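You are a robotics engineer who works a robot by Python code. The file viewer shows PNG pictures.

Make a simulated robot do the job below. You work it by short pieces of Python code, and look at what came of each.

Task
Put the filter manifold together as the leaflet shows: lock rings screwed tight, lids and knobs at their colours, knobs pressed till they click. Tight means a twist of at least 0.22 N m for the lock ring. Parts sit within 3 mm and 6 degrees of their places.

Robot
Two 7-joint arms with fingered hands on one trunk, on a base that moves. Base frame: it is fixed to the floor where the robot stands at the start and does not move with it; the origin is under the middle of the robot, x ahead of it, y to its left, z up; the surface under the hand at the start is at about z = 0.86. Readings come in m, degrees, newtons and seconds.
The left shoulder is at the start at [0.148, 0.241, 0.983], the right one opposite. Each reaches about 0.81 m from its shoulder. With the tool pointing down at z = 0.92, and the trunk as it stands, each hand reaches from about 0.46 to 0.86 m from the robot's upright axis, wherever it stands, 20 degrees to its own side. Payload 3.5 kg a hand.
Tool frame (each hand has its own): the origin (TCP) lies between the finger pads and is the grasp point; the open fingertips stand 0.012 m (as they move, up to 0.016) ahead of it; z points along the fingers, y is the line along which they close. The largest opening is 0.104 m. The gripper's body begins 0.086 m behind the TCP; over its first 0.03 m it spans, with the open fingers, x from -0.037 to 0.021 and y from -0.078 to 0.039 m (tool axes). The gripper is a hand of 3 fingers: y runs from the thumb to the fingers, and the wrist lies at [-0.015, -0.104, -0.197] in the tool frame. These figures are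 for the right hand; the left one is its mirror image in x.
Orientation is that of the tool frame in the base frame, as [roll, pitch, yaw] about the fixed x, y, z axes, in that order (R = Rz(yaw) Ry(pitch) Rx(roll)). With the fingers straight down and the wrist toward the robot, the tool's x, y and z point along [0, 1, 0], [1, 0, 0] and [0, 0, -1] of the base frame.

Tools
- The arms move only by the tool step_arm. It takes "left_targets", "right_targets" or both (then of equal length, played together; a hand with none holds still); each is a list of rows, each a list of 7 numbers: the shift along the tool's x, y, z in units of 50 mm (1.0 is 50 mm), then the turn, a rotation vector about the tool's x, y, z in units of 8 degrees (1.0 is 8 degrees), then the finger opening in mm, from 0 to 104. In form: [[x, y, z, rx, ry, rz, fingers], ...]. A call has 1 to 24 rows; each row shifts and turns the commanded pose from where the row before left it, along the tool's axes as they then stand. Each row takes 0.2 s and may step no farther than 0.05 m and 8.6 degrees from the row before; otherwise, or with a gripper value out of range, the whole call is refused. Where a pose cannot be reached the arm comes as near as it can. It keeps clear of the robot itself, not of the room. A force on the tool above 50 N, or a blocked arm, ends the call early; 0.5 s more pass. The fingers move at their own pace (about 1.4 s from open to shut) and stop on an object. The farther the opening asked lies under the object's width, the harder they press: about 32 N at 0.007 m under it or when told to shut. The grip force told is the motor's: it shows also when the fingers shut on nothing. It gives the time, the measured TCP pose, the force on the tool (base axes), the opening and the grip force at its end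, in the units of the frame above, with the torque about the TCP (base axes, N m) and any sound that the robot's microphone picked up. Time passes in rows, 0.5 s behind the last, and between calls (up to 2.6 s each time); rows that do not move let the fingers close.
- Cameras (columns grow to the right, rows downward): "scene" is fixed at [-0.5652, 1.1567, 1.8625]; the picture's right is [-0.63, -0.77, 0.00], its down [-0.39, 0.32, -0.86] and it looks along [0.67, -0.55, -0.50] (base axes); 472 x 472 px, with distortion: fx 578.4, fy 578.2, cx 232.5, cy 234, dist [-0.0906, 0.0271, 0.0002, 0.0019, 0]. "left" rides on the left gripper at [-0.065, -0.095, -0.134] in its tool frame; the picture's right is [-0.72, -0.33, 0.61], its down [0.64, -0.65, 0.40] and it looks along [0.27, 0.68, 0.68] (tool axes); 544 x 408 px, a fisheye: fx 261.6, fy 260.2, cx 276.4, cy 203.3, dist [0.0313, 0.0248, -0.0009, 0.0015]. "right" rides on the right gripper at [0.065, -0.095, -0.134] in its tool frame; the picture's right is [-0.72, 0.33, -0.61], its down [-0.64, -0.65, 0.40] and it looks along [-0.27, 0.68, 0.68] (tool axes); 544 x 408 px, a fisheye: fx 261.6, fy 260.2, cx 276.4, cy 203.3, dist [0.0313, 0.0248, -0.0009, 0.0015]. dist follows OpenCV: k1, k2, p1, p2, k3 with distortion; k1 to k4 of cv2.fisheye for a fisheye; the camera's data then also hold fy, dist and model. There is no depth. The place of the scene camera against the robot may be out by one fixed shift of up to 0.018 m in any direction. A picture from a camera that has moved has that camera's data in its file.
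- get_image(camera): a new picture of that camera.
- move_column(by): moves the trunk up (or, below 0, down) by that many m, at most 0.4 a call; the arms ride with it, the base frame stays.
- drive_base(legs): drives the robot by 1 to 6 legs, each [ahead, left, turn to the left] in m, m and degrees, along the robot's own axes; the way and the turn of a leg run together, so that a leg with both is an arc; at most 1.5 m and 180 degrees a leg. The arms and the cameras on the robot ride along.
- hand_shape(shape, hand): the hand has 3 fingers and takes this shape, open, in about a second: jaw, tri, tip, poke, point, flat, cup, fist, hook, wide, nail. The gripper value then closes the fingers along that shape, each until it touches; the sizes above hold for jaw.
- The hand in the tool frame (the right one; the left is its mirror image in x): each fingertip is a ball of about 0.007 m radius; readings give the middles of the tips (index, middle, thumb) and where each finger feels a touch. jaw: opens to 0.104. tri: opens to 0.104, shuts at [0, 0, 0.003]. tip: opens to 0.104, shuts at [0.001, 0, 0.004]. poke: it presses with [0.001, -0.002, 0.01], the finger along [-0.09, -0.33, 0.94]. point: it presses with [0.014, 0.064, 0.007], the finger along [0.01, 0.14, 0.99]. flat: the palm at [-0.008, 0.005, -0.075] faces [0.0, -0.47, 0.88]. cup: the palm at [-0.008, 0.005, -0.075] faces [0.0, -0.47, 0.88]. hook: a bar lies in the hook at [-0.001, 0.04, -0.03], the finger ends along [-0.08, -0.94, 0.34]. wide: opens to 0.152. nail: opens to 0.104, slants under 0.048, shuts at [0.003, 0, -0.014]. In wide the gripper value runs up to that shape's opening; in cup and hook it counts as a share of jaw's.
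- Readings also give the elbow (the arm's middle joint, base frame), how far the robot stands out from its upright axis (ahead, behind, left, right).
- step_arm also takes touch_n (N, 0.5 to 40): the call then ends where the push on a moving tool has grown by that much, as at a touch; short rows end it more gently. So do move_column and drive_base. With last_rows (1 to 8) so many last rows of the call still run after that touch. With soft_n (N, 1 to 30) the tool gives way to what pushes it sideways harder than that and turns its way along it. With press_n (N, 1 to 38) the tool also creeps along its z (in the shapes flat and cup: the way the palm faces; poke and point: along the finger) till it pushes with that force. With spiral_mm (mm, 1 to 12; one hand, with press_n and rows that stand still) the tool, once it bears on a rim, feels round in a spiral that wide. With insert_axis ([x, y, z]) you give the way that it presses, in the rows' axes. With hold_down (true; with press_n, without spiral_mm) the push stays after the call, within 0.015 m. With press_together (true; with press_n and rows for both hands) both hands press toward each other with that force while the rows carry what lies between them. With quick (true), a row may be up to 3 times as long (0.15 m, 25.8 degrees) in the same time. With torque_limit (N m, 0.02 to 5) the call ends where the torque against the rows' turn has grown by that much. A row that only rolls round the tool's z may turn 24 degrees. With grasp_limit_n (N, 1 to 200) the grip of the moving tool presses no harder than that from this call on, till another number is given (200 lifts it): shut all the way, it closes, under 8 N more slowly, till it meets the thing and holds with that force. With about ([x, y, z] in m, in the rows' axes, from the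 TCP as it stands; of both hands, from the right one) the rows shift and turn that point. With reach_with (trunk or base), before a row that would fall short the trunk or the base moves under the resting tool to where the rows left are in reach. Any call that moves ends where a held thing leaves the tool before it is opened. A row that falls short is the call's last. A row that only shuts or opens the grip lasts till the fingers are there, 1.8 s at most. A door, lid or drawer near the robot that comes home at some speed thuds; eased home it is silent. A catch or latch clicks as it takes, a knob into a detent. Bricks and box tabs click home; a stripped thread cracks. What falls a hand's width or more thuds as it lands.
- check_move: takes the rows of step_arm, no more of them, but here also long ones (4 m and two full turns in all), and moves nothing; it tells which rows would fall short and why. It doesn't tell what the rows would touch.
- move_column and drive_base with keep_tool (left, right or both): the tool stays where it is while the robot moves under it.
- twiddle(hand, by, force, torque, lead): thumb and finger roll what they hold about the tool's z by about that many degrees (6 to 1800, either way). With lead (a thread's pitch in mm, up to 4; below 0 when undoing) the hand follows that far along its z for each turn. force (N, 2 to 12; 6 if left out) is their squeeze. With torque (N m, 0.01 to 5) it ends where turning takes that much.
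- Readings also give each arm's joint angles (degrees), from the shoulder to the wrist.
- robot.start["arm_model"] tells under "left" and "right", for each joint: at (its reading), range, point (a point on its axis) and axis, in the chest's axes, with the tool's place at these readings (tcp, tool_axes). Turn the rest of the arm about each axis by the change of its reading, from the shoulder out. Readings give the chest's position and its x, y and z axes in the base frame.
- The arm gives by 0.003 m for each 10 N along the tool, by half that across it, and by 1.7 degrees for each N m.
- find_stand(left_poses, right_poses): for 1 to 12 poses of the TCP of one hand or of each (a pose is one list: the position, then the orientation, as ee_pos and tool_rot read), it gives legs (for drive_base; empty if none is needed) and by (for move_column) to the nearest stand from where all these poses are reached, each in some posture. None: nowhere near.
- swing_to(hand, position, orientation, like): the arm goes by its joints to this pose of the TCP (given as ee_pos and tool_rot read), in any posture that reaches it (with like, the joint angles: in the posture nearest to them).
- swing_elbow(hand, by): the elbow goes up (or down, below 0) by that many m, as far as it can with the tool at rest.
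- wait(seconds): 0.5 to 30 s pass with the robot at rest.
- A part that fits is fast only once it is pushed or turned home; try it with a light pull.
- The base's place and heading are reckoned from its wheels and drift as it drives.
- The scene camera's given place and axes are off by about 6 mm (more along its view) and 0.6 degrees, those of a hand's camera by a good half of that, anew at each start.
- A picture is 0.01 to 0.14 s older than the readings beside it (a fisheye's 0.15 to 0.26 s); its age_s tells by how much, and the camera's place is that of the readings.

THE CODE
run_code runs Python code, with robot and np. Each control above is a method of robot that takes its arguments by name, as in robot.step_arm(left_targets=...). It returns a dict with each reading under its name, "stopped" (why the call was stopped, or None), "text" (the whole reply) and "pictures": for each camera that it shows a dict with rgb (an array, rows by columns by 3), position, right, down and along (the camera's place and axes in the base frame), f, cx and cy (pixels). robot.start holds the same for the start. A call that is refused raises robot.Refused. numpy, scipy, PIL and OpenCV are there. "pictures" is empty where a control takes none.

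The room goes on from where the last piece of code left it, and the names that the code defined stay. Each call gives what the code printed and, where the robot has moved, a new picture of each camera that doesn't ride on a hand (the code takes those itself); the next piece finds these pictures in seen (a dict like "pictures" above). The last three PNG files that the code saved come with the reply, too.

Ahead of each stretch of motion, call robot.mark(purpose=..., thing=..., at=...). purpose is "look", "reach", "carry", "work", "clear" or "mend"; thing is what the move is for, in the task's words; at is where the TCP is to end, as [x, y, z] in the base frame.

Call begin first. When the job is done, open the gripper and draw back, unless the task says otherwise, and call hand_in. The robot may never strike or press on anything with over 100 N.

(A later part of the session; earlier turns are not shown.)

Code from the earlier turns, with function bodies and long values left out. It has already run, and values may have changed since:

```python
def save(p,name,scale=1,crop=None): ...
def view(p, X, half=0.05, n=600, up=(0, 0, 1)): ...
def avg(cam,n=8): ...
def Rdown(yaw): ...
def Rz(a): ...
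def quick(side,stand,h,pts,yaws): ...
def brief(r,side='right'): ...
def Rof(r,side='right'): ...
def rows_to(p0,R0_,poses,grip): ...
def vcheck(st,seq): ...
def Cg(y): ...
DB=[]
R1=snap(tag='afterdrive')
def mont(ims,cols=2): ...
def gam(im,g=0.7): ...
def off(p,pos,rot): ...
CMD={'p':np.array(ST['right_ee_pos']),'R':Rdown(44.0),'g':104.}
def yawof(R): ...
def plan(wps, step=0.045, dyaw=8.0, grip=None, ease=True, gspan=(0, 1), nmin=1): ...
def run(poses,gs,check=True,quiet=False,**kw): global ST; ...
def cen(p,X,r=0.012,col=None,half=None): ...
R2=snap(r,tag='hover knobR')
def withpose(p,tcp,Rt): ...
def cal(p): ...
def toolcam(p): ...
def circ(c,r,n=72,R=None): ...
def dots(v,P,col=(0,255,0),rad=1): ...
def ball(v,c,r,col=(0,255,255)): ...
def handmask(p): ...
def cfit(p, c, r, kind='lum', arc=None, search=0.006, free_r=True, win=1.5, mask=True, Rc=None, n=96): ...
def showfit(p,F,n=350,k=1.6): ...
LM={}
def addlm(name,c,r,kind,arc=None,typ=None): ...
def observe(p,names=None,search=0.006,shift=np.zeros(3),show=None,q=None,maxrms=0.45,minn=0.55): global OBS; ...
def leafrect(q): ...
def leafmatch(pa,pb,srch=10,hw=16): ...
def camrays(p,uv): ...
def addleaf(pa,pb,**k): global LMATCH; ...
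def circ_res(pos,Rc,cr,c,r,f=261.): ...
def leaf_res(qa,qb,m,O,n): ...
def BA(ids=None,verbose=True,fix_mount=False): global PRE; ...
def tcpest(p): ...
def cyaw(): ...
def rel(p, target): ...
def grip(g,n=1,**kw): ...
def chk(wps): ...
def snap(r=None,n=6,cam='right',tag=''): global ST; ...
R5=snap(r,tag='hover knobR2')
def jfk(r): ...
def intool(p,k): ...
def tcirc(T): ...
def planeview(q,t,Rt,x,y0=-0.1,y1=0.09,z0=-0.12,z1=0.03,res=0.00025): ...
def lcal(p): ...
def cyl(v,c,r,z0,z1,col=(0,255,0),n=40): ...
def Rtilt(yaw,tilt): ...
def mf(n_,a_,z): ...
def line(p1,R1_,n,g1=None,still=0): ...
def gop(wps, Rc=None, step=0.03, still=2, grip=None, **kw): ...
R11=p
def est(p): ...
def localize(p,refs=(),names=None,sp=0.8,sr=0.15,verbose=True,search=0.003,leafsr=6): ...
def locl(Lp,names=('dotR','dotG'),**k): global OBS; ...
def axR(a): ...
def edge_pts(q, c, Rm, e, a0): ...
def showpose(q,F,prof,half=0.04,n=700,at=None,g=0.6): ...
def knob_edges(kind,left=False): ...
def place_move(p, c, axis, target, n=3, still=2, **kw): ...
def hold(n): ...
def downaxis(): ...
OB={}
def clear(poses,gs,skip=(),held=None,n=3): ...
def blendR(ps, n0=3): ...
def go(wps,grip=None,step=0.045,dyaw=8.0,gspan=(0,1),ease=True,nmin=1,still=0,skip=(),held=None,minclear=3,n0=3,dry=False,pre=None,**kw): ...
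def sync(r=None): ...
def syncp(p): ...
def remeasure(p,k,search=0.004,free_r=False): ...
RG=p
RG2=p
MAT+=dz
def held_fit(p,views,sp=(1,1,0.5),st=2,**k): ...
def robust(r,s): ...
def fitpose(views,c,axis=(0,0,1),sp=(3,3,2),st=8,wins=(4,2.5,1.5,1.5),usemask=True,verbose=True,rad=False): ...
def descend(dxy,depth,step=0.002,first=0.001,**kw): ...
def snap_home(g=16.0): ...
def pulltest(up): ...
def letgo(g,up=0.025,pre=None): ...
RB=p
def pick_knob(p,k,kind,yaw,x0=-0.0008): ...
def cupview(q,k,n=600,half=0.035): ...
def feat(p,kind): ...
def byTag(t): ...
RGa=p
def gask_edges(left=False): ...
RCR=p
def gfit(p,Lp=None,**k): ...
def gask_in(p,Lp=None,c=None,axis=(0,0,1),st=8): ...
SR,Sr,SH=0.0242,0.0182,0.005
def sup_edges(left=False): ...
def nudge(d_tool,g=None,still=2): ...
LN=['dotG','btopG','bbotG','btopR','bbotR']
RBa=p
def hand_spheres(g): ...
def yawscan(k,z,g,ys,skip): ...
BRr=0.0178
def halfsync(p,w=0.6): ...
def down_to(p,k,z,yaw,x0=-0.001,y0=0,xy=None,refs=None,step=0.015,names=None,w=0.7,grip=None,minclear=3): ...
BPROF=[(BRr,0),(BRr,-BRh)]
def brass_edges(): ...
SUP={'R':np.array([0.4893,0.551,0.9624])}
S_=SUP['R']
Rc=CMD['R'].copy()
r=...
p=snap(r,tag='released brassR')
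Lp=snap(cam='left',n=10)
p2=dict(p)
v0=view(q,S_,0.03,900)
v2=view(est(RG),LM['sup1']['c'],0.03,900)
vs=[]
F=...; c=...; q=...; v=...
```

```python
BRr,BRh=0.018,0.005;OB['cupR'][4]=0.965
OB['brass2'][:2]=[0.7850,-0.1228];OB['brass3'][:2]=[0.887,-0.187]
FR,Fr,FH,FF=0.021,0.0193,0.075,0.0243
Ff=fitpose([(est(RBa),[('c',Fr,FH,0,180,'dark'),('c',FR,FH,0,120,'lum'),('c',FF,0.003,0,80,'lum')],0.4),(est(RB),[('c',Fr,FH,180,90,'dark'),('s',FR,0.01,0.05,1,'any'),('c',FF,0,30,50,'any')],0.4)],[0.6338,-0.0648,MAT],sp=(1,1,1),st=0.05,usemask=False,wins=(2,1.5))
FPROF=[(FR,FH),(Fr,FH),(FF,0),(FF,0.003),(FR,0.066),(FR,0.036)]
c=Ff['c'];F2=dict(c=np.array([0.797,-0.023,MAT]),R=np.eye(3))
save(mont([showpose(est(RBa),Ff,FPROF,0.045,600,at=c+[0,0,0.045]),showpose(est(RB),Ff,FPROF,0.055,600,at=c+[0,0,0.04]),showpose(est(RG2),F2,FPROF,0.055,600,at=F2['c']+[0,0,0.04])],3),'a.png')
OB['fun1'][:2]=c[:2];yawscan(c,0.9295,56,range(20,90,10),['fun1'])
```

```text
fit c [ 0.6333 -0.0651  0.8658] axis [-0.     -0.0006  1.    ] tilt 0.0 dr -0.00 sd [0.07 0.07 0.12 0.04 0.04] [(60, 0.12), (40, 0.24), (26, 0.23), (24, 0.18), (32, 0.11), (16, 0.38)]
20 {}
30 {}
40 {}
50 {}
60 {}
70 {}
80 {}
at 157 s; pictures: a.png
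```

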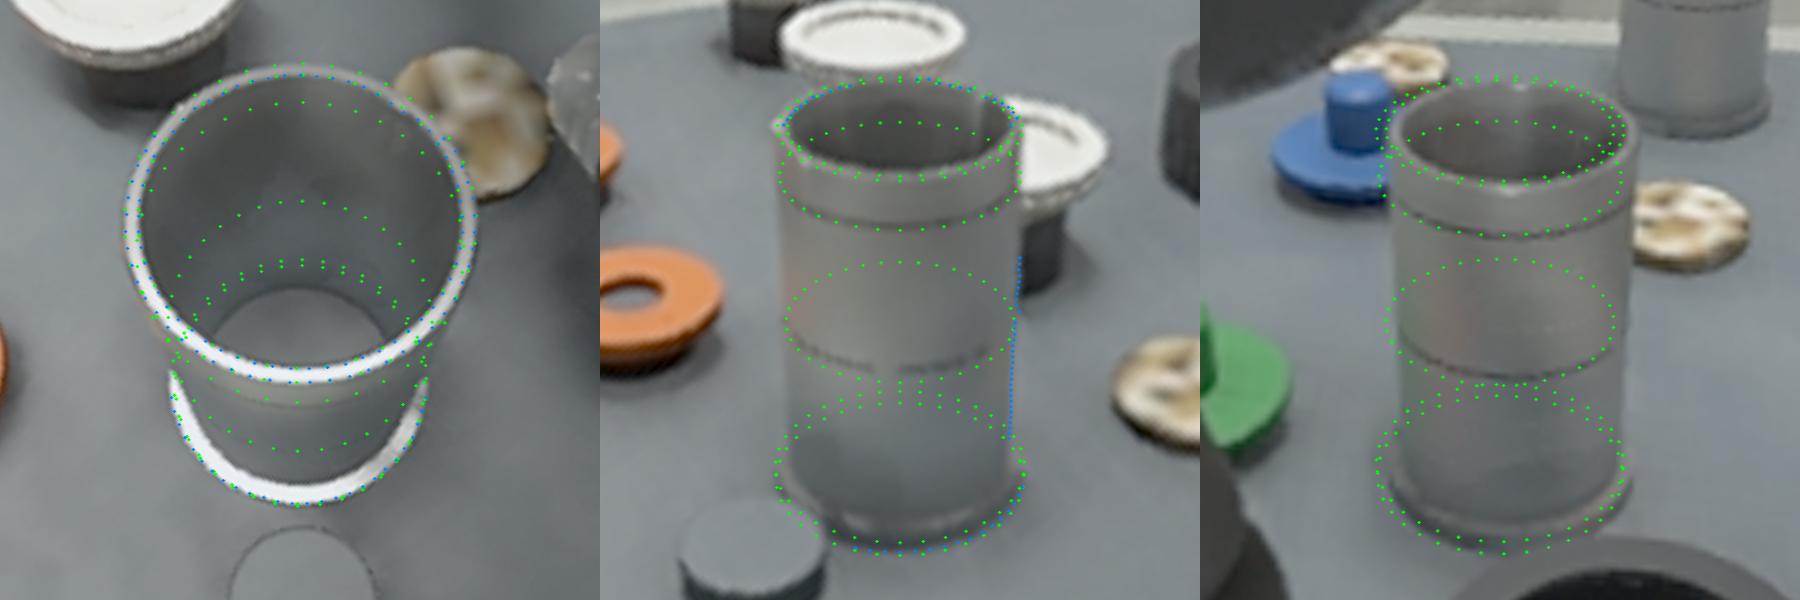

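```python
addlm('fun1',[c[0],c[1],MAT+FH],Fr,'dark',(180,110));k=LM['fun1']['c']
robot.mark(purpose='reach',thing='funnel',at=[k[0],k[1],0.9175])
r=robot.hand_shape(shape='jaw',hand='right');ST=r;brief(r);SHAPE='jaw';CMD['g']=104.;halfsync(p)
r=go([(0.505,0.50,1.005,60),(0.60,0.22,1.01,57),(0.635,0.0,1.005,55),(k[0],k[1]+0.003,0.985,55),(k[0],k[1],0.965,55)],grip=58,still=2,gspan=(0.0,0.6),skip=['cupR'])
p=snap(r,tag='hover fun1');localize(p,[R5,R2,RGa]);save(p,'r.png',2);print(intool(p,'fun1'));F=remeasure(p,'fun1')
```

```text
stopped: None | t 158.3 | pos [0.4923, 0.5497, 0.977] rot [179.0, -3.0, 150.3] F [-0.6, 0.5, 0.6] M [0.0, -0.01, -0.01] w 0.0932 gf 0.0
rows 16 clearance {'fun1': (17.3, 15, 10)}
stopped: None | t 162.2 | pos [0.6329, -0.0643, 0.9647] rot [179.9, -0.2, 144.9] F [-0.6, -0.4, 0.3] M [-0.01, 0.01, -0.01] w 0.0572 gf 0.1
   meas-cmd mm [-0.4  0.8 -0.3] {'right_mean force': [-0.01, 0.14, -0.19]}
loc right 81 [-0.15 -1.   -1.76  0.14 -0.14  0.04] sd [0.11 0.08 0.14 0.02 0.03 0.01] [('gask2', 0.6), ('gask3', 0.2), ('sup2', 0.4), ('sup3', 0.8), ('ring1', 2.2), ('ring3', 2.6), ('btopB', 0.4), ('bbotB', 0.5), ('fun1', 1.9)] [(25, 0.2), (27, 0.2), (12, 0.2)]
[-0.0004  0.0004  0.0219]
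fun1 shift mm [0.5 0.6 0. ] rms 0.41 n 0.74 r 19.30
at 162 s; pictures: scene, r.png
```

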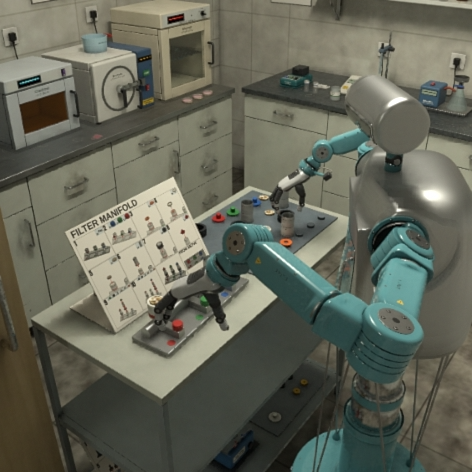

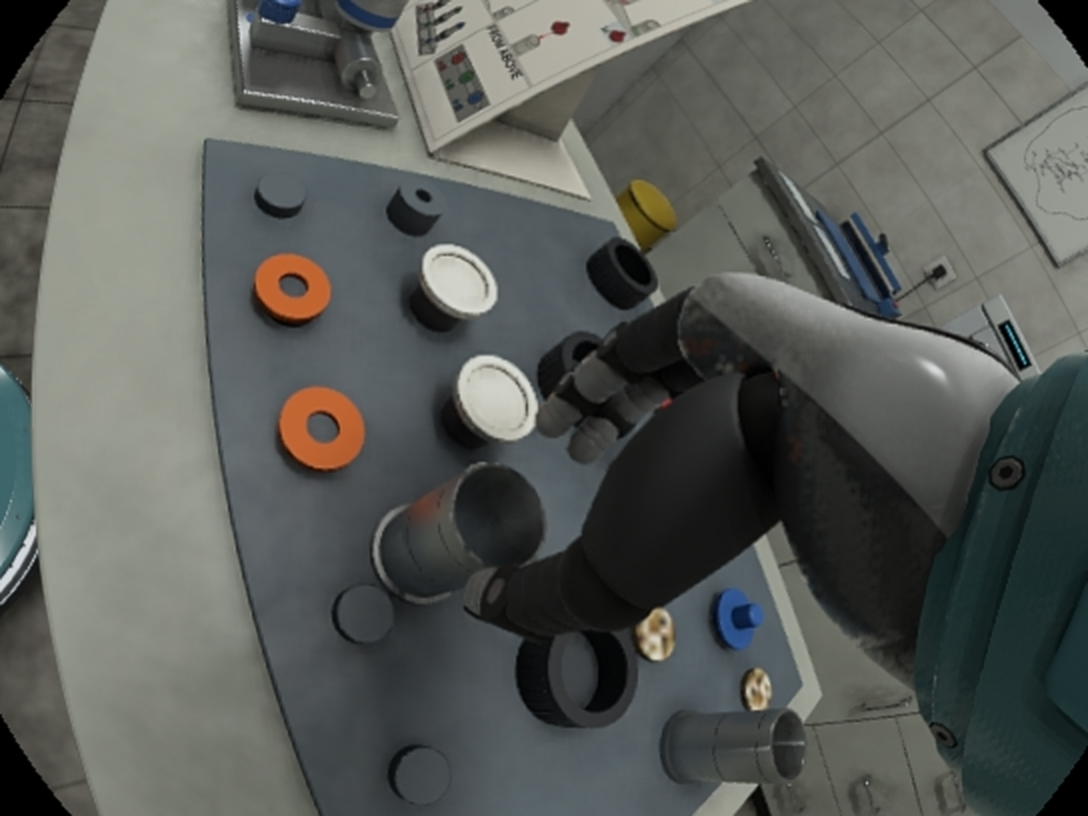

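```python
import inspect
print(p['tag'],p['id'],ST['right_ee_pos'],ST['right_tool_rot'],LM['fun1'],tcpest(p)[0])
v=view(est(p),np.r_[LM['fun1']['c'][:2],0.92],0.08,700);v['rgb']=gam(v,0.7)
for r_,h in FPROF: dots(v,circ(np.r_[LM['fun1']['c'][:2],MAT+h],r_,36))
save(v['rgb'],'a.png');save(p['rgb'],'b.png',2)
```

```text
hover fun1 81 [0.6329, -0.0643, 0.9647] [179.9, -0.2, 144.9] {'c': array([ 0.6333, -0.0651,  0.941 ]), 'r': 0.0193, 'kind': 'dark', 'arc': (180, 110), 'typ': 'fun', 'alive': True} [ 0.6328 -0.0653  0.9629]
at 162 s; pictures: a.png, b.png
```

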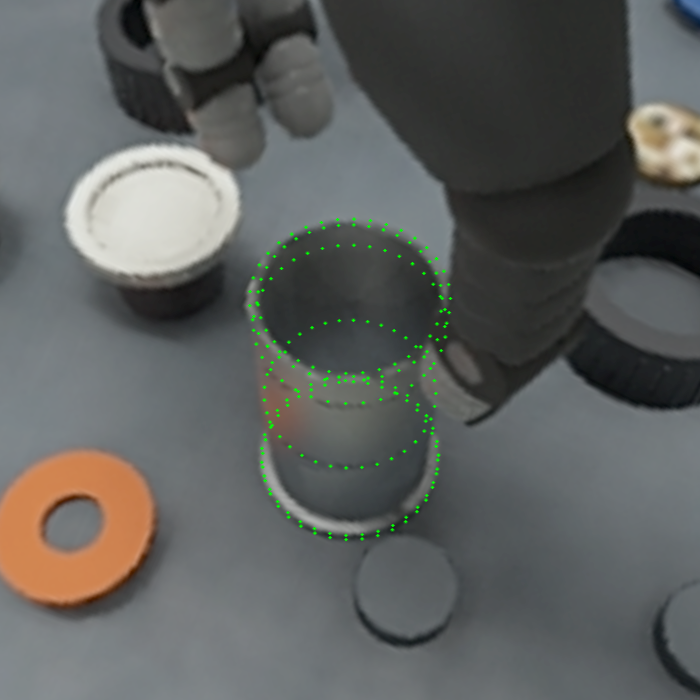

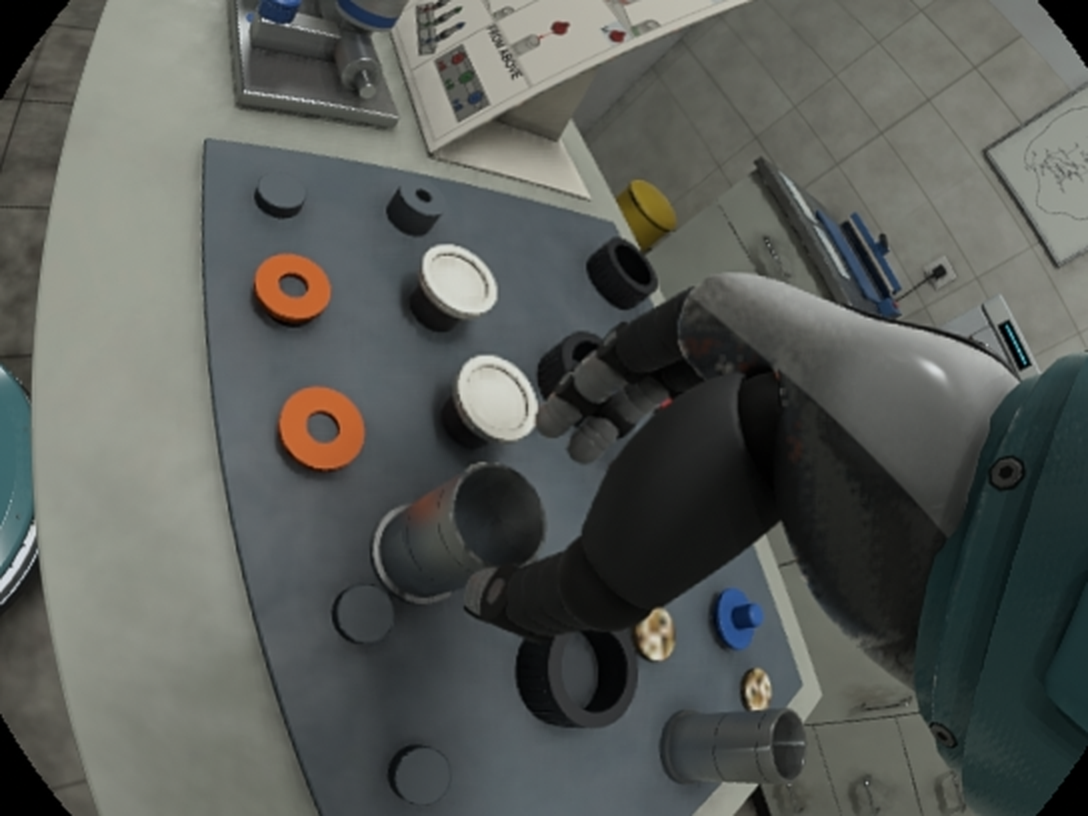

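```python
robot.mark(purpose='reach',thing='funnel',at=[0.633,-0.065,0.9175])
p,d=down_to(p,'fun1',0.9175,55,x0=-0.002,xy=LM['fun1']['c'][:2],refs=[R5,R2,RGa])
v=view(est(p),np.r_[LM['fun1']['c'][:2],0.905],0.07,700);v['rgb']=gam(v,0.7)
for r_,h in FPROF: dots(v,circ(np.r_[LM['fun1']['c'][:2],MAT+h],r_,36))
save(v['rgb'],'a.png')
```

```text
rows 5 clearance {'sup3': (19.9, 4, 0)}
stopped: None | t 163.6 | pos [0.6302, -0.0633, 0.9178] rot [179.9, -0.1, 144.9] F [-0.4, 0.2, 0.0] M [0.0, 0.0, 0.03] w 0.0572 gf 0.0
   meas-cmd mm [-1.5  0.6  0.3] {'right_mean force': [-0.15, 0.12, -0.14]}
loc right 82 [ 0.16  0.43 -0.51  0.07  0.03  0.06] sd [0.1  0.08 0.12 0.02 0.06 0.02] [('gask2', 0.3), ('gask3', 0.3), ('sup2', 0.4), ('sup3', 0.5), ('ring3', 0.4)] [(9, 0.1), (8, 0.2), (3, 0.2)]
part in tool (mm) [-3.7 -0.1 -0.2]
at 164 s; pictures: scene, a.png
```

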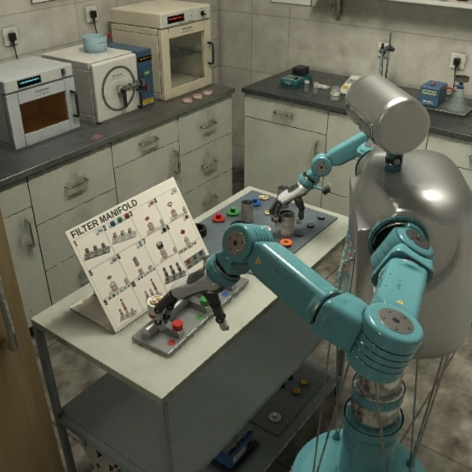

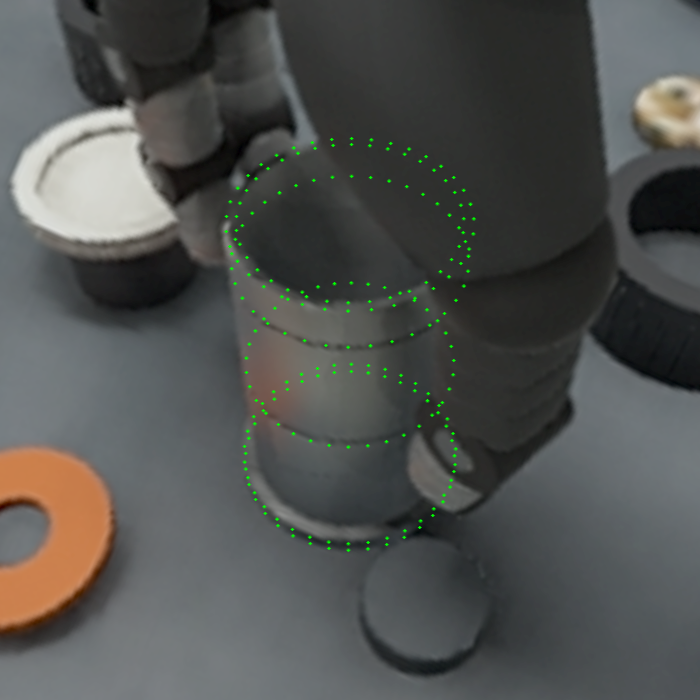

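```python
c=CMD['p']+CMD['R']@np.array([-0.002,0,0]);Rc=CMD['R'].copy()
r=run([(c,Rc)]*6,[53.,48.,44.,40.,36.5,33.],check=False)
print(r.get('right_touch'),r['right_fingertips'])
p=snap(r,tag='grip fun1');
def fun_edges(left=False):
    if left: return [('s',FR,0.008,0.04,1,'any'),('s',FR,0.008,0.04,-1,'any'),('c',FF,0,0,70,'any')]
    return [('s',FR,0.012,0.07,1,'any'),('s',FR,0.012,0.07,-1,'any'),('c',FF,0,0,80,'lum'),('c',Fr,FH,0,70,'lum',-1)]
LM['fun1']['alive']=False
localize(p,[R5,R2,RGa])
F=fitpose([(est(p),fun_edges(),0.35)],np.r_[LM['fun1']['c'][:2],MAT],sp=(2,2,0.5),st=3)
t,Rt=tcpest(p);print((F['c']-t)@Rt*1000,F['R'][:,2]@Rt)
save(showpose(est(p),F,FPROF,0.07,700,at=F['c']+[0,0,0.04])['rgb'],'a.png')
```

```text
stopped: None | t 165.9 | pos [0.6328, -0.0654, 0.9173] rot [179.9, -0.1, 144.9] F [-0.1, 0.4, 0.6] M [0.02, 0.01, -0.01] w 0.0345 gf 15.0
   meas-cmd mm [-0.5 -0.3 -0.2] {'right_mean force': [-0.1, -0.1, 0.09], 'right_touch': [[0.0053, 0.0226, 0.0037], [-0.0083, 0.0223, 0.0039], [0.0003, -0.0189, 0.0037]]}
[[0.0053, 0.0226, 0.0037], [-0.0083, 0.0223, 0.0039], [0.0003, -0.0189, 0.0037]] [[0.0057, 0.0251, 0.0043], [-0.011, 0.0281, 0.0039], [0.0002, -0.0227, 0.0028]]
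loc right 83 [-1.07  1.11 -0.67  0.02  0.01  0.07] sd [0.11 0.09 0.12 0.02 0.06 0.02] [('gask2', 0.3), ('gask3', 0.4), ('sup2', 0.4), ('sup3', 1.2), ('ring3', 0.4)] [(9, 0.1), (8, 0.2), (3, 0.2)]
fit c [ 0.6378 -0.0623  0.8663] axis [-0.032   0.0017  0.9995] tilt 1.8 dr 0.00 sd [0.25 0.21 0.49 0.28 0.23] [(32, 0.2), (23, 0.22), (8, 0.26)]
[-3.8724  5.0231 50.2862] [ 0.0294 -0.0151 -0.9995]
at 166 s; pictures: scene, a.png
```

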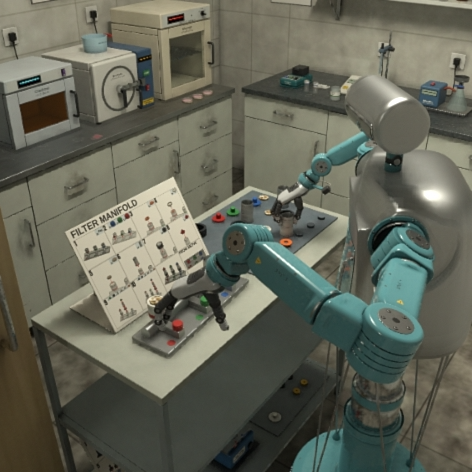

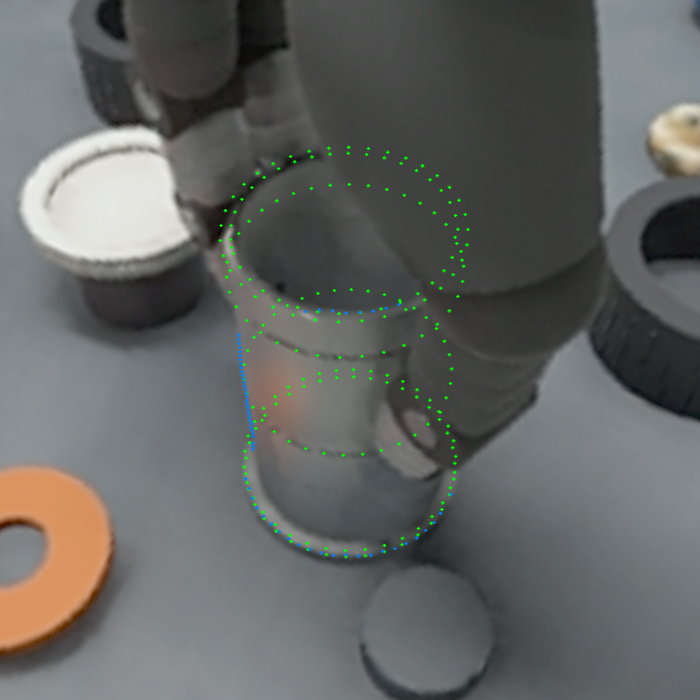

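```python
print(tcirc(r['right_touch']))
ims=[]
for q in [DB[81],DB[82],DB[83]]:
    v=view(est(q),np.r_[LM['fun1']['c'][:2],0.875],0.035,500);v['rgb']=gam(v,0.6);ims.append(v)
for q in [DB[81],DB[82],DB[83]]:
    v=view(est(q),np.r_[LM['fun1']['c'][:2],0.93],0.035,500);v['rgb']=gam(v,0.6);ims.append(v)
save(mont(ims,3),'a.png')
```

```text
(array([-0.0011,  0.0023]), np.float64(0.02125784054734009))
at 166 s; pictures: a.png
```

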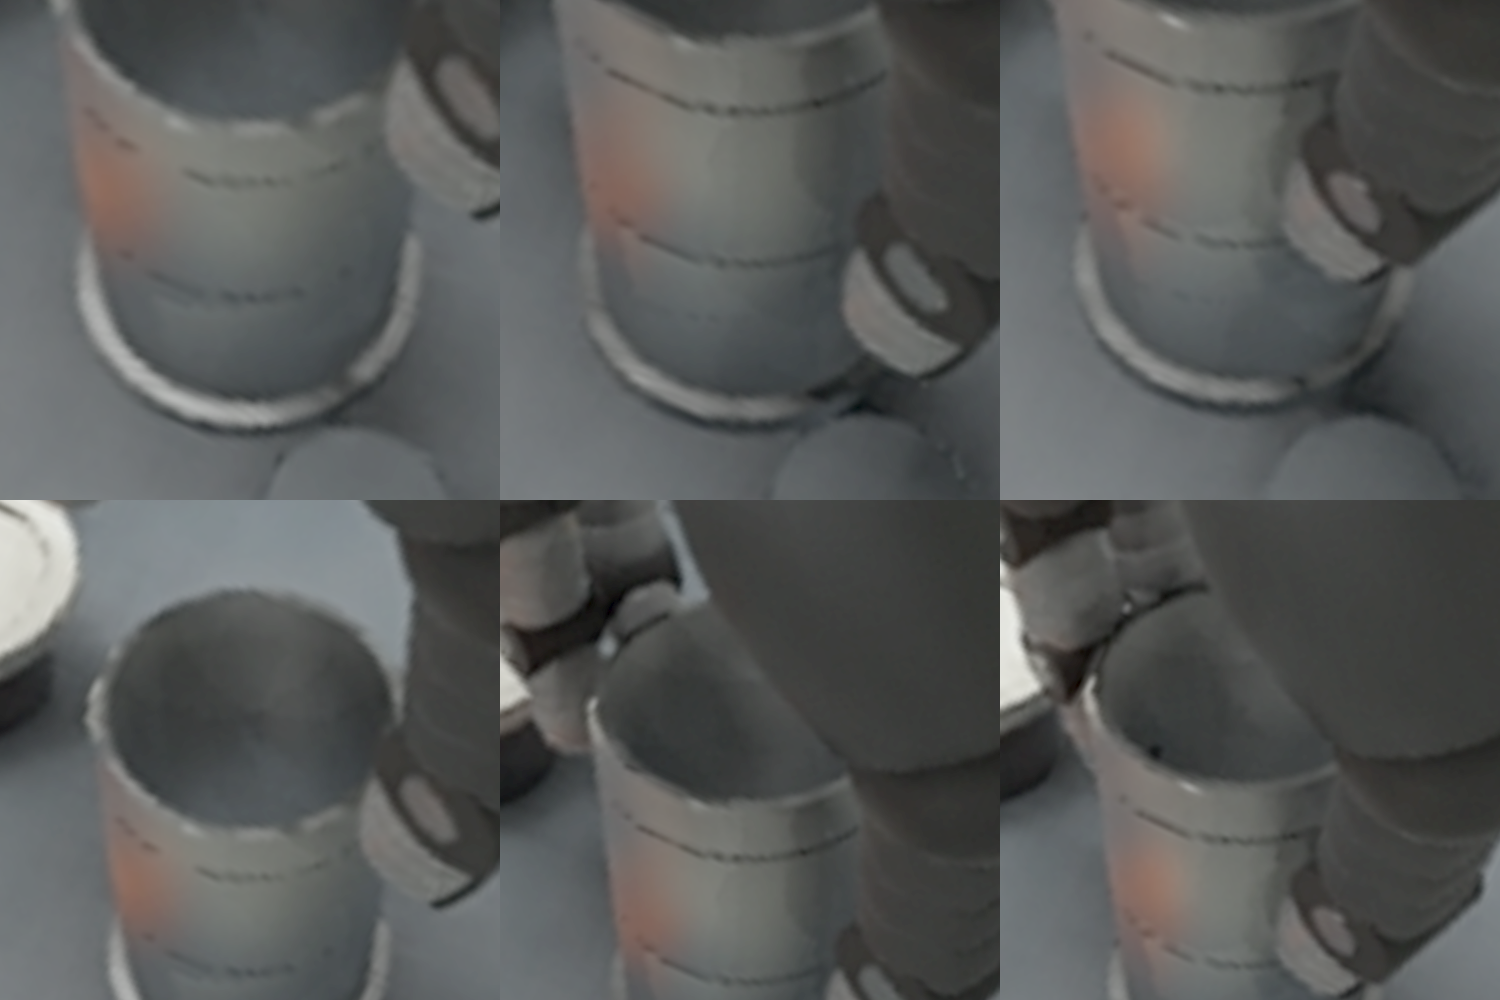

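```python
def fun_edges(left=False,FT_=None):
    ft=FT if FT_ is None else FT_
    if left: return [('s',FR,0.008,0.04,1,'any'),('s',FR,0.008,0.04,-1,'any'),('c',FF,ft,0,70,'any')]
    return [('s',FR,0.022,0.068,1,'any'),('s',FR,0.022,0.068,-1,'any'),('c',FF,ft,0,80,'lum'),('c',FR,ft,0,70,'lum',-1),('c',Fr,FH,-20,70,'lum',-1)]
for ft in [0.002,0.003,0.004]:
    print(ft)
    for q in [DB[81],DB[82],DB[83]]:
        F=fitpose([(est(q),fun_edges(FT_=ft),0.35)],np.r_[LM['fun1']['c'][:2]+(0.0015 if q['id']==83 else 0),MAT],sp=(2,2,0.1),st=3,wins=(2,1.5,1.5))
FT=0.003
ims=[]
for q in [DB[81],DB[82],DB[83]]:
    F=fitpose([(est(q),fun_edges(),0.35)],np.r_[LM['fun1']['c'][:2]+(0.0015 if q['id']==83 else 0),MAT],sp=(2,2,0.1),st=3,wins=(2,1.5,1.5),verbose=False)
    ims.append(showpose(est(q),F,[(FR,0.0665),(FR,0.0378),(FF,0),(FR,FH)],0.055,500,at=F['c']+[0,0,0.04]))
    t,Rt=tcpest(q);print((F['c']-t)@Rt*1000,F['R'][:,2]@Rt)
save(mont(ims,3),'a.png')
```

```text
0.002
fit c [ 0.6339 -0.0644  0.866 ] axis [-0.0141 -0.0035  0.9999] tilt 0.8 dr 0.00 sd [0.14 0.15 0.1  0.19 0.15] [(35, 0.19), (26, 0.25), (21, 0.2), (19, 0.39)]
fit c [ 0.6345 -0.0638  0.866 ] axis [-0.0169 -0.0067  0.9998] tilt 1.0 dr 0.00 sd [0.14 0.2  0.1  0.22 0.16] [(34, 0.1), (14, 0.34), (14, 0.14), (14, 0.41)]
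fit c [ 0.6368 -0.0627  0.866 ] axis [-0.019   0.0062  0.9998] tilt 1.1 dr 0.00 sd [0.14 0.16 0.1  0.24 0.19] [(27, 0.18), (22, 0.2), (14, 0.16), (8, 0.26)]
0.003
fit c [ 0.6335 -0.0646  0.866 ] axis [-0.0093 -0.0017  1.    ] tilt 0.5 dr 0.00 sd [0.14 0.14 0.1  0.18 0.15] [(34, 0.19), (26, 0.24), (21, 0.17), (19, 0.38)]
fit c [ 0.634  -0.0641  0.866 ] axis [-0.0115 -0.0039  0.9999] tilt 0.7 dr 0.00 sd [0.15 0.2  0.1  0.22 0.16] [(34, 0.09), (14, 0.34), (14, 0.18), (14, 0.41)]
fit c [ 0.6363 -0.063   0.866 ] axis [-0.0132  0.0092  0.9999] tilt 0.9 dr 0.00 sd [0.14 0.16 0.1  0.25 0.2 ] [(26, 0.18), (22, 0.18), (14, 0.18), (8, 0.22)]
0.004
fit c [ 0.6331 -0.0648  0.866 ] axis [-0.0049 -0.0003  1.    ] tilt 0.3 dr 0.00 sd [0.14 0.14 0.1  0.19 0.15] [(34, 0.18), (26, 0.19), (20, 0.19), (19, 0.36)]
fit c [ 0.6335 -0.0644  0.866 ] axis [-0.0054 -0.0005  1.    ] tilt 0.3 dr 0.00 sd [0.15 0.21 0.1  0.23 0.17] [(34, 0.1), (14, 0.35), (14, 0.17), (14, 0.43)]
fit c [ 0.6358 -0.0632  0.866 ] axis [-0.0067  0.0101  0.9999] tilt 0.7 dr 0.00 sd [0.14 0.17 0.1  0.25 0.2 ] [(26, 0.09), (22, 0.18), (14, 0.18), (8, 0.14)]
[-0.5327  0.4703 96.9322] [ 0.0095 -0.0015 -1.    ]
[-3.8171  0.9703 51.2758] [ 0.0099 -0.0073 -0.9999]
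[-3.1479  3.576  50.6226] [ 0.0182  0.0018 -0.9998]
at 166 s; pictures: a.png
```

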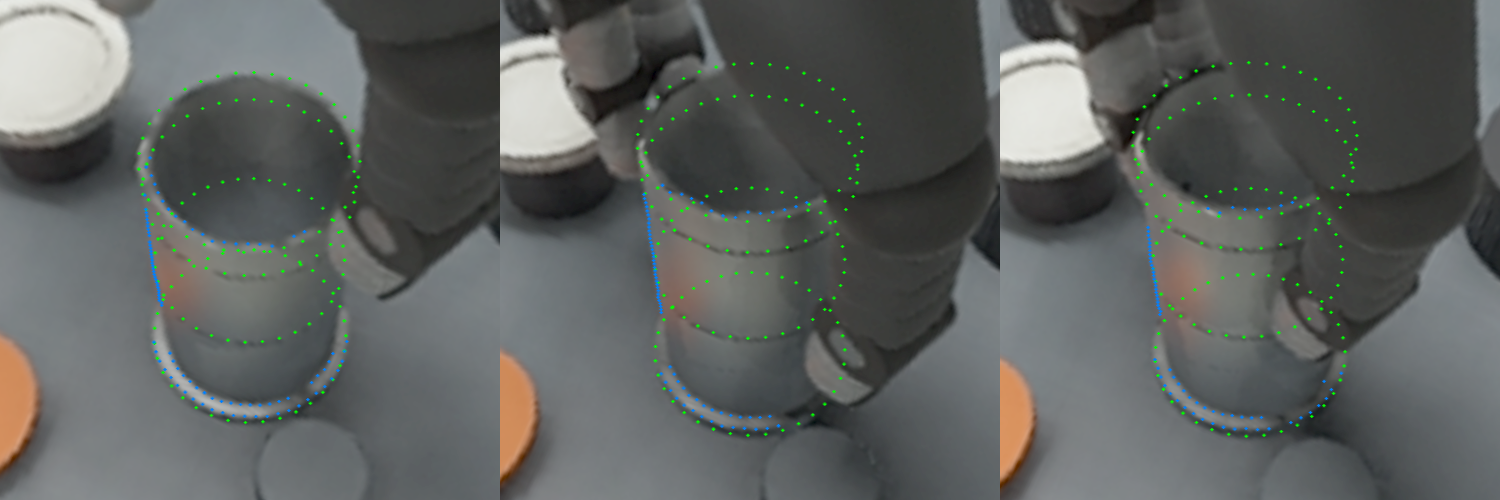

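```python
FT=0.004
q=DB[83];F=fitpose([(est(q),fun_edges(),0.35)],np.r_[LM['fun1']['c'][:2]+0.002,MAT],sp=(2,2,0.1),st=3,wins=(2,1.5,1.5))
t,Rt=tcpest(q);HELD=((F['c']-t)@Rt,F['R'][:,2]@Rt);print(HELD)
OB.pop('fun1',None)
hf=np.array([(HELD[0][0]+0.017*np.cos(a),HELD[0][1]+0.017*np.sin(a),HELD[0][2]-0.006,0.008) for a in np.arange(8)*np.pi/4]+[(0,0,0.02,0.022)])
yw=62
tg=np.r_[SUP['R'][:2],SUP['R'][2]+0.022]-Rdown(yw)@HELD[0];print(SUP['R'],tg)
c=CMD['p']
W=[(c[0],c[1],0.945,55),(c[0]-0.012,c[1]+0.04,1.0,55),(0.565,0.24,1.05,58),(tg[0]+0.008,tg[1]-0.035,1.055,yw),(tg[0],tg[1],tg[2]+0.008,yw),(*tg,yw)]
go(W,held=hf,dry=True)
robot.mark(purpose='carry',thing='funnel',at=[float(x) for x in np.r_[tg[:2],tg[2]-0.022]])
r=go(W,held=hf,still=2)
print(r.get('right_touch'))
p=snap(r,tag='fun over R');localize(p,[RCR,R11,R1])
Lp=snap(cam='left',n=10);locl(Lp,LN)
F=held_fit(p,[(est(p),fun_edges(),0.35)],sp=(1.5,1.5,0.5),st=3)
t,Rt=tcpest(p);print((F['c']-t)@Rt*1000,F['R'][:,2]@Rt,'off',(F['c']-SUP['R'])*1000)
a=showpose(est(p),F,[(FF,0),(FR,FH)],0.07,600,at=F['c']+[0,0,0.0]);dots(a,circ(SUP['R'],SR,36),(255,0,0))
b=showpose(est(Lp),F,[(FF,0),(FR,FH)],0.07,600,at=F['c']+[0,0,0.0]);dots(b,circ(SUP['R'],SR,36),(255,0,0))
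save(mont([a,b]),'a.png')
```

```text
fit c [ 0.6358 -0.0632  0.866 ] axis [-0.0067  0.0097  0.9999] tilt 0.7 dr 0.00 sd [0.14 0.17 0.1  0.25 0.2 ] [(26, 0.1), (22, 0.14), (14, 0.19), (8, 0.15)]
(array([-0.0028,  0.0031,  0.0506]), array([ 0.0132,  0.006 , -0.9999]))
[0.4893 0.551  0.9624] [0.4853 0.5496 1.035 ]
rows 17 clearance {'st1': (9.3, 0, 26), 'cupR': (17.4, 16, 20)}
None
rows 17 clearance {'st1': (9.3, 0, 26), 'cupR': (17.4, 16, 20)}
stopped: None | t 169.8 | pos [0.4854, 0.5515, 1.0341] rot [179.9, 0.1, 151.9] F [0.1, 0.2, -1.0] M [0.0, 0.01, -0.04] w 0.0361 gf 14.0
   meas-cmd mm [ 0.1  1.9 -0.9] {'right_mean force': [0.06, 0.33, -1.54], 'right_touch': [[0.0051, 0.0214, 0.0044], [-0.0081, 0.0213, 0.0026], [-0.0006, -0.0187, 0.0035]]}
[[0.0051, 0.0214, 0.0044], [-0.0081, 0.0213, 0.0026], [-0.0006, -0.0187, 0.0035]]
loc right 84 [-0.1  -0.4   0.98 -0.09  0.31  0.13] sd [0.12 0.17 0.2  0.06 0.05 0.03] [('dotR', 0.4), ('dotG', 0.9), ('btopR', 0.6), ('bbotR', 1.0), ('btopG', 1.1), ('bbotG', 1.1)] [(20, 0.1), (20, 0.2)]
loc left 85 [-0.16  0.41  0.07  0.01  0.04  0.03] sd [0.51 0.72 0.64 0.06 0.06 0.06] [('dotG', 0.4), ('btopG', 0.8), ('bbotG', 0.6), ('btopR', 0.5), ('bbotR', 0.3)] [(28, 0.1)]
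fit c [0.4857 0.5504 0.9843] axis [0.0402 0.0208 0.999 ] tilt 2.6 dr 0.00 sd [0.26 0.32 0.49 0.39 0.28] [(27, 0.11), (14, 0.39), (12, 0.34), (4, 0.14)]
[-0.8339 -0.2892 50.7903] [-0.0233  0.0351 -0.9991] off [-3.5617 -0.5823 21.8847]
at 170 s; pictures: scene, a.png
```

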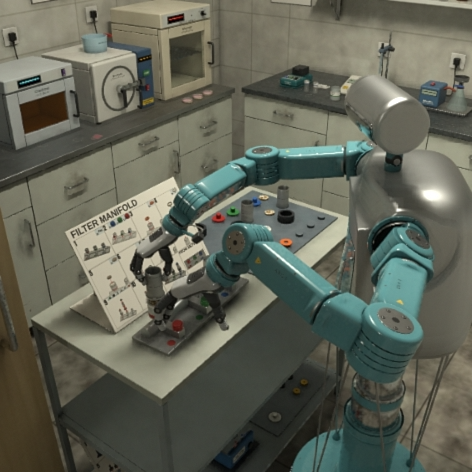

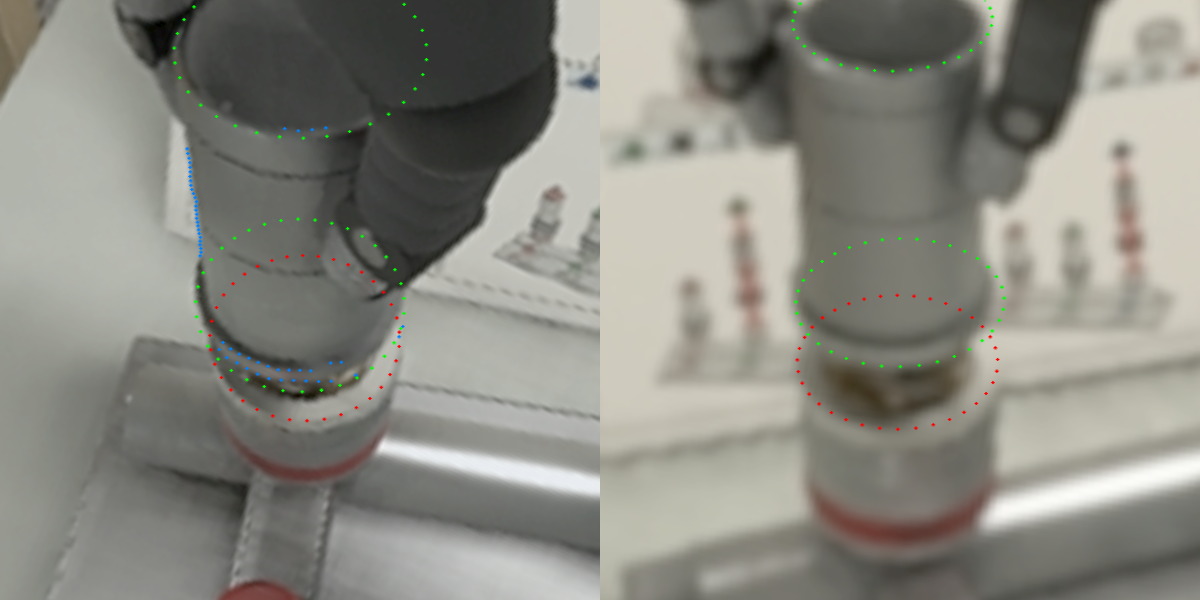

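```python
t,Rt=tcpest(p);F0=dict(c=t+Rt@HELD[0],R=axR(Rt@HELD[1]))
ims=[]
for q in [p,Lp]:
    v=view(est(q),F0['c']+[0,0,0.003],0.04,600);v['rgb']=gam(v,0.8);ims.append(v)
for q in [p,Lp]:
    v=view(est(q),F0['c']+[0,0,0.003],0.04,600);v['rgb']=gam(v,0.8)
    for (r_,h),col in zip([(FF,0),(FF,FT),(FR,FT),(FR,0.0378)],[(0,255,0),(255,255,0),(0,128,255),(255,0,255)]): dots(v,circ(F0['c']+h*F0['R'][:,2],r_,36,F0['R']),col)
    ims.append(v)
save(mont(ims),'a.png')
```

```text
at 170 s; pictures: a.png
```

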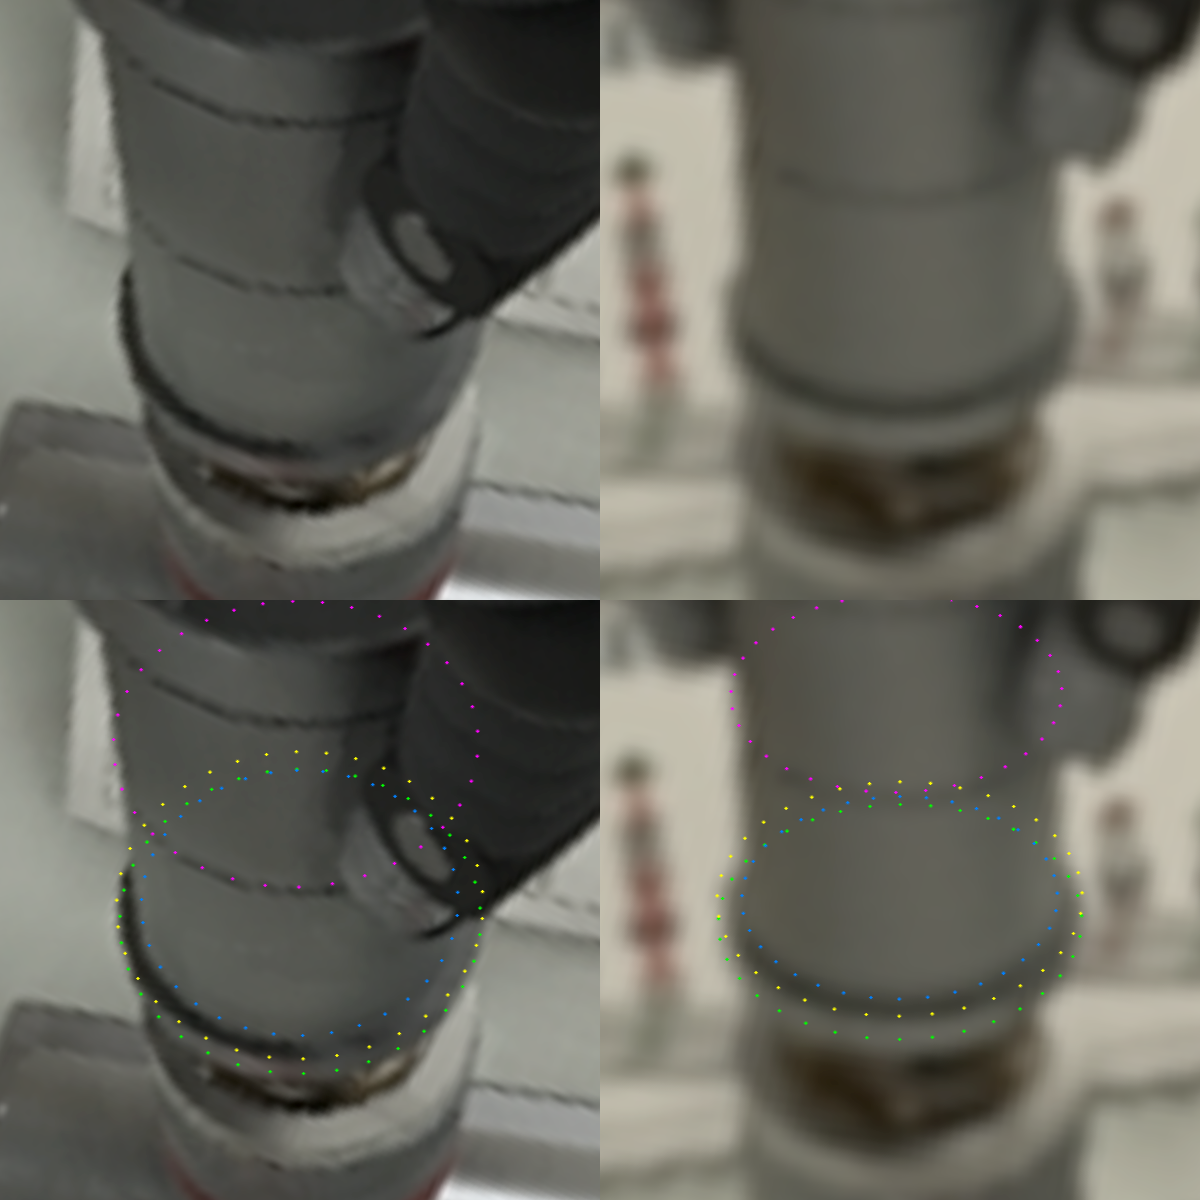

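```python
def fun_edges(left=False,dark=False):
    s=-1 if dark else 1
    if left: return [('s',FR,0.012,0.036,1,'any'),('s',FR,0.012,0.036,-1,'any'),('c',Fr,FH,0,180,'lum',-1)]
    return [('s',FR,0.022,0.068,1,'any'),('s',FR,0.022,0.068,-1,'any'),('c',FF,FT,-30 if dark else 0,60 if dark else 80,'lum',s),('c',FR,FT,-30 if dark else 0,50 if dark else 70,'lum',-s),('c',Fr,FH,-20,70,'lum',-1)]
F=held_fit(p,[(est(p),fun_edges(dark=True),0.35)],sp=(1.5,1.5,0.5),st=3,wins=(1.5,1.5,1.2))
print((F['c']-t)@Rt*1000,F['R'][:,2]@Rt,'off',(F['c']-SUP['R'])*1000)
F=held_fit(p,[(est(p),fun_edges(dark=True),0.35),(est(Lp),fun_edges(True)[:2],0.5)],sp=(1.5,1.5,0.5),st=3,wins=(1.5,1.5,1.2))
print((F['c']-t)@Rt*1000,F['R'][:,2]@Rt,'off',(F['c']-SUP['R'])*1000)
a=showpose(est(p),F,[(FF,0),(FR,FH)],0.07,600,at=F['c']+[0,0,0.02]);dots(a,circ(SUP['R'],SR,36),(255,0,0))
b=showpose(est(Lp),F,[(FF,0),(FR,FH)],0.07,600,at=F['c']+[0,0,0.02]);dots(b,circ(SUP['R'],SR,36),(255,0,0))
save(mont([a,b]),'a.png')
```

```text
fit c [0.4881 0.5523 0.9844] axis [0.0131 0.0003 0.9999] tilt 0.8 dr 0.00 sd [0.26 0.31 0.49 0.36 0.23] [(26, 0.1), (15, 0.39), (15, 0.17), (4, 0.14)]
[-2.0682  2.4552 50.7053] [-0.0091  0.0043 -0.9999] off [-1.184   1.2625 21.9608]
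fit c [0.4882 0.5524 0.9843] axis [ 0.0136 -0.0009  0.9999] tilt 0.8 dr 0.00 sd [0.21 0.22 0.4  0.33 0.23] [(26, 0.1), (15, 0.39), (15, 0.2), (4, 0.12), (14, 0.1), (20, 0.01)]
[-2.059   2.5671 50.7887] [-0.01    0.0034 -0.9999] off [-1.1399  1.3656 21.8772]
at 170 s; pictures: a.png
```

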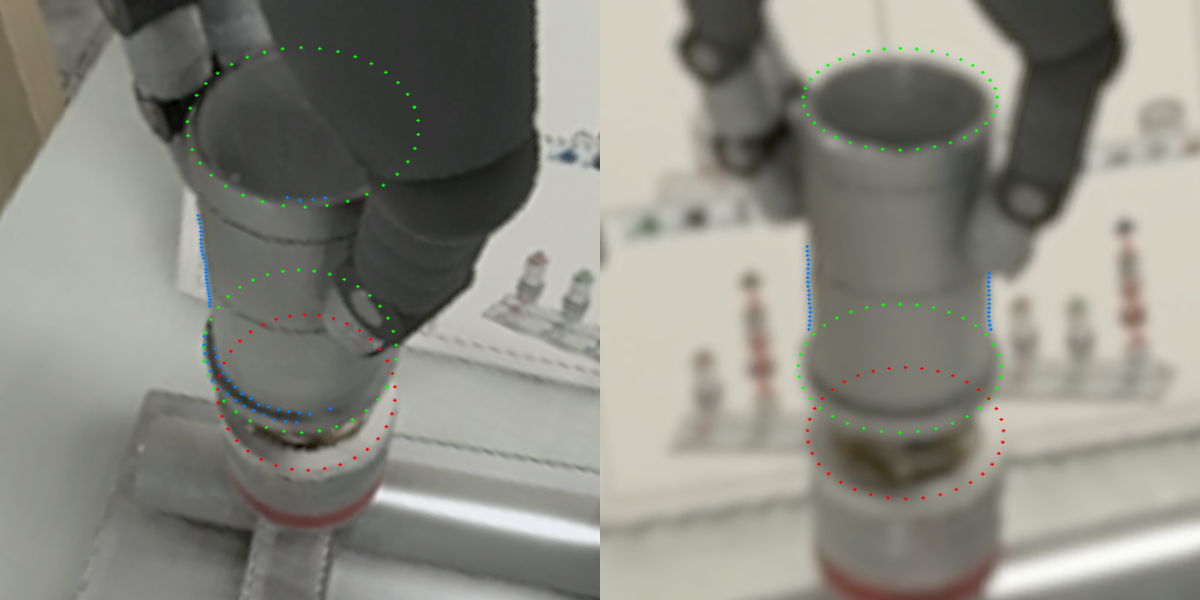

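```python
HELD=((F['c']-t)@Rt,F['R'][:,2]@Rt)
r=place_move(p,F['c'],F['R'][:,2],SUP['R']+[0,0,0.006],n=3,still=2)
p=snap(r,tag='fun near R');localize(p,[RCR,R11,R1])
Lp=snap(cam='left',n=10);locl(Lp,LN)
F=held_fit(p,[(est(p),fun_edges(dark=True),0.35),(est(Lp),fun_edges(True)[:2],0.5)],sp=(1,1,0.5),st=2,wins=(1.5,1.5,1.2))
t,Rt=tcpest(p);print((F['c']-t)@Rt*1000,F['R'][:,2]@Rt,'off',(F['c']-SUP['R'])*1000)
a=showpose(est(p),F,[(FF,0),(FR,FH)],0.05,600,at=F['c']+[0,0,0.0]);dots(a,circ(SUP['R'],SR,36),(255,0,0))
b=showpose(est(Lp),F,[(FF,0),(FR,FH)],0.05,600,at=F['c']+[0,0,0.0]);dots(b,circ(SUP['R'],SR,36),(255,0,0))
a2=view(est(p),F['c'],0.05,600);b2=view(est(Lp),F['c'],0.05,600)
save(mont([a,b,gam(a2,0.7),gam(b2,0.7)]),'a.png')
```

```text
stopped: None | t 170.9 | pos [0.4864, 0.5476, 1.0183] rot [179.9, 0.6, 151.9] F [-0.8, -1.1, -1.4] M [-0.01, 0.02, -0.02] w 0.0361 gf 14.7
   meas-cmd mm [ 0.6 -0.7 -0.8] {'right_mean force': [0.37, 0.08, -1.48], 'right_touch': [[0.0045, 0.022, 0.004], [-0.0093, 0.0224, 0.0032], [-0.0005, -0.0195, 0.0037]]}
loc right 86 [-0.1   1.61  0.26  0.14  0.19  0.12] sd [0.11 0.16 0.18 0.07 0.05 0.03] [('dotR', 0.5), ('dotG', 0.9), ('btopR', 0.7), ('bbotR', 1.0), ('btopG', 1.1), ('bbotG', 1.1)] [(19, 0.1), (18, 0.2)]
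loc left 87 [0.01 0.34 0.05 0.   0.03 0.03] sd [0.51 0.72 0.65 0.06 0.06 0.06] [('dotG', 0.4), ('btopG', 0.6), ('bbotG', 0.5), ('btopR', 0.5), ('bbotR', 0.3)] [(23, 0.1)]
fit c [0.4897 0.5504 0.9679] axis [ 0.0024 -0.001   1.    ] tilt 0.1 dr -0.00 sd [0.21 0.21 0.4  0.31 0.22] [(26, 0.1), (16, 0.4), (14, 0.1), (4, 0.14), (14, 0.14), (20, 0.1)]
[-2.1096  2.5494 50.6483] [-0.0089  0.0025 -1.    ] off [ 0.3935 -0.5804  5.537 ]
at 171 s; pictures: scene, a.png
```

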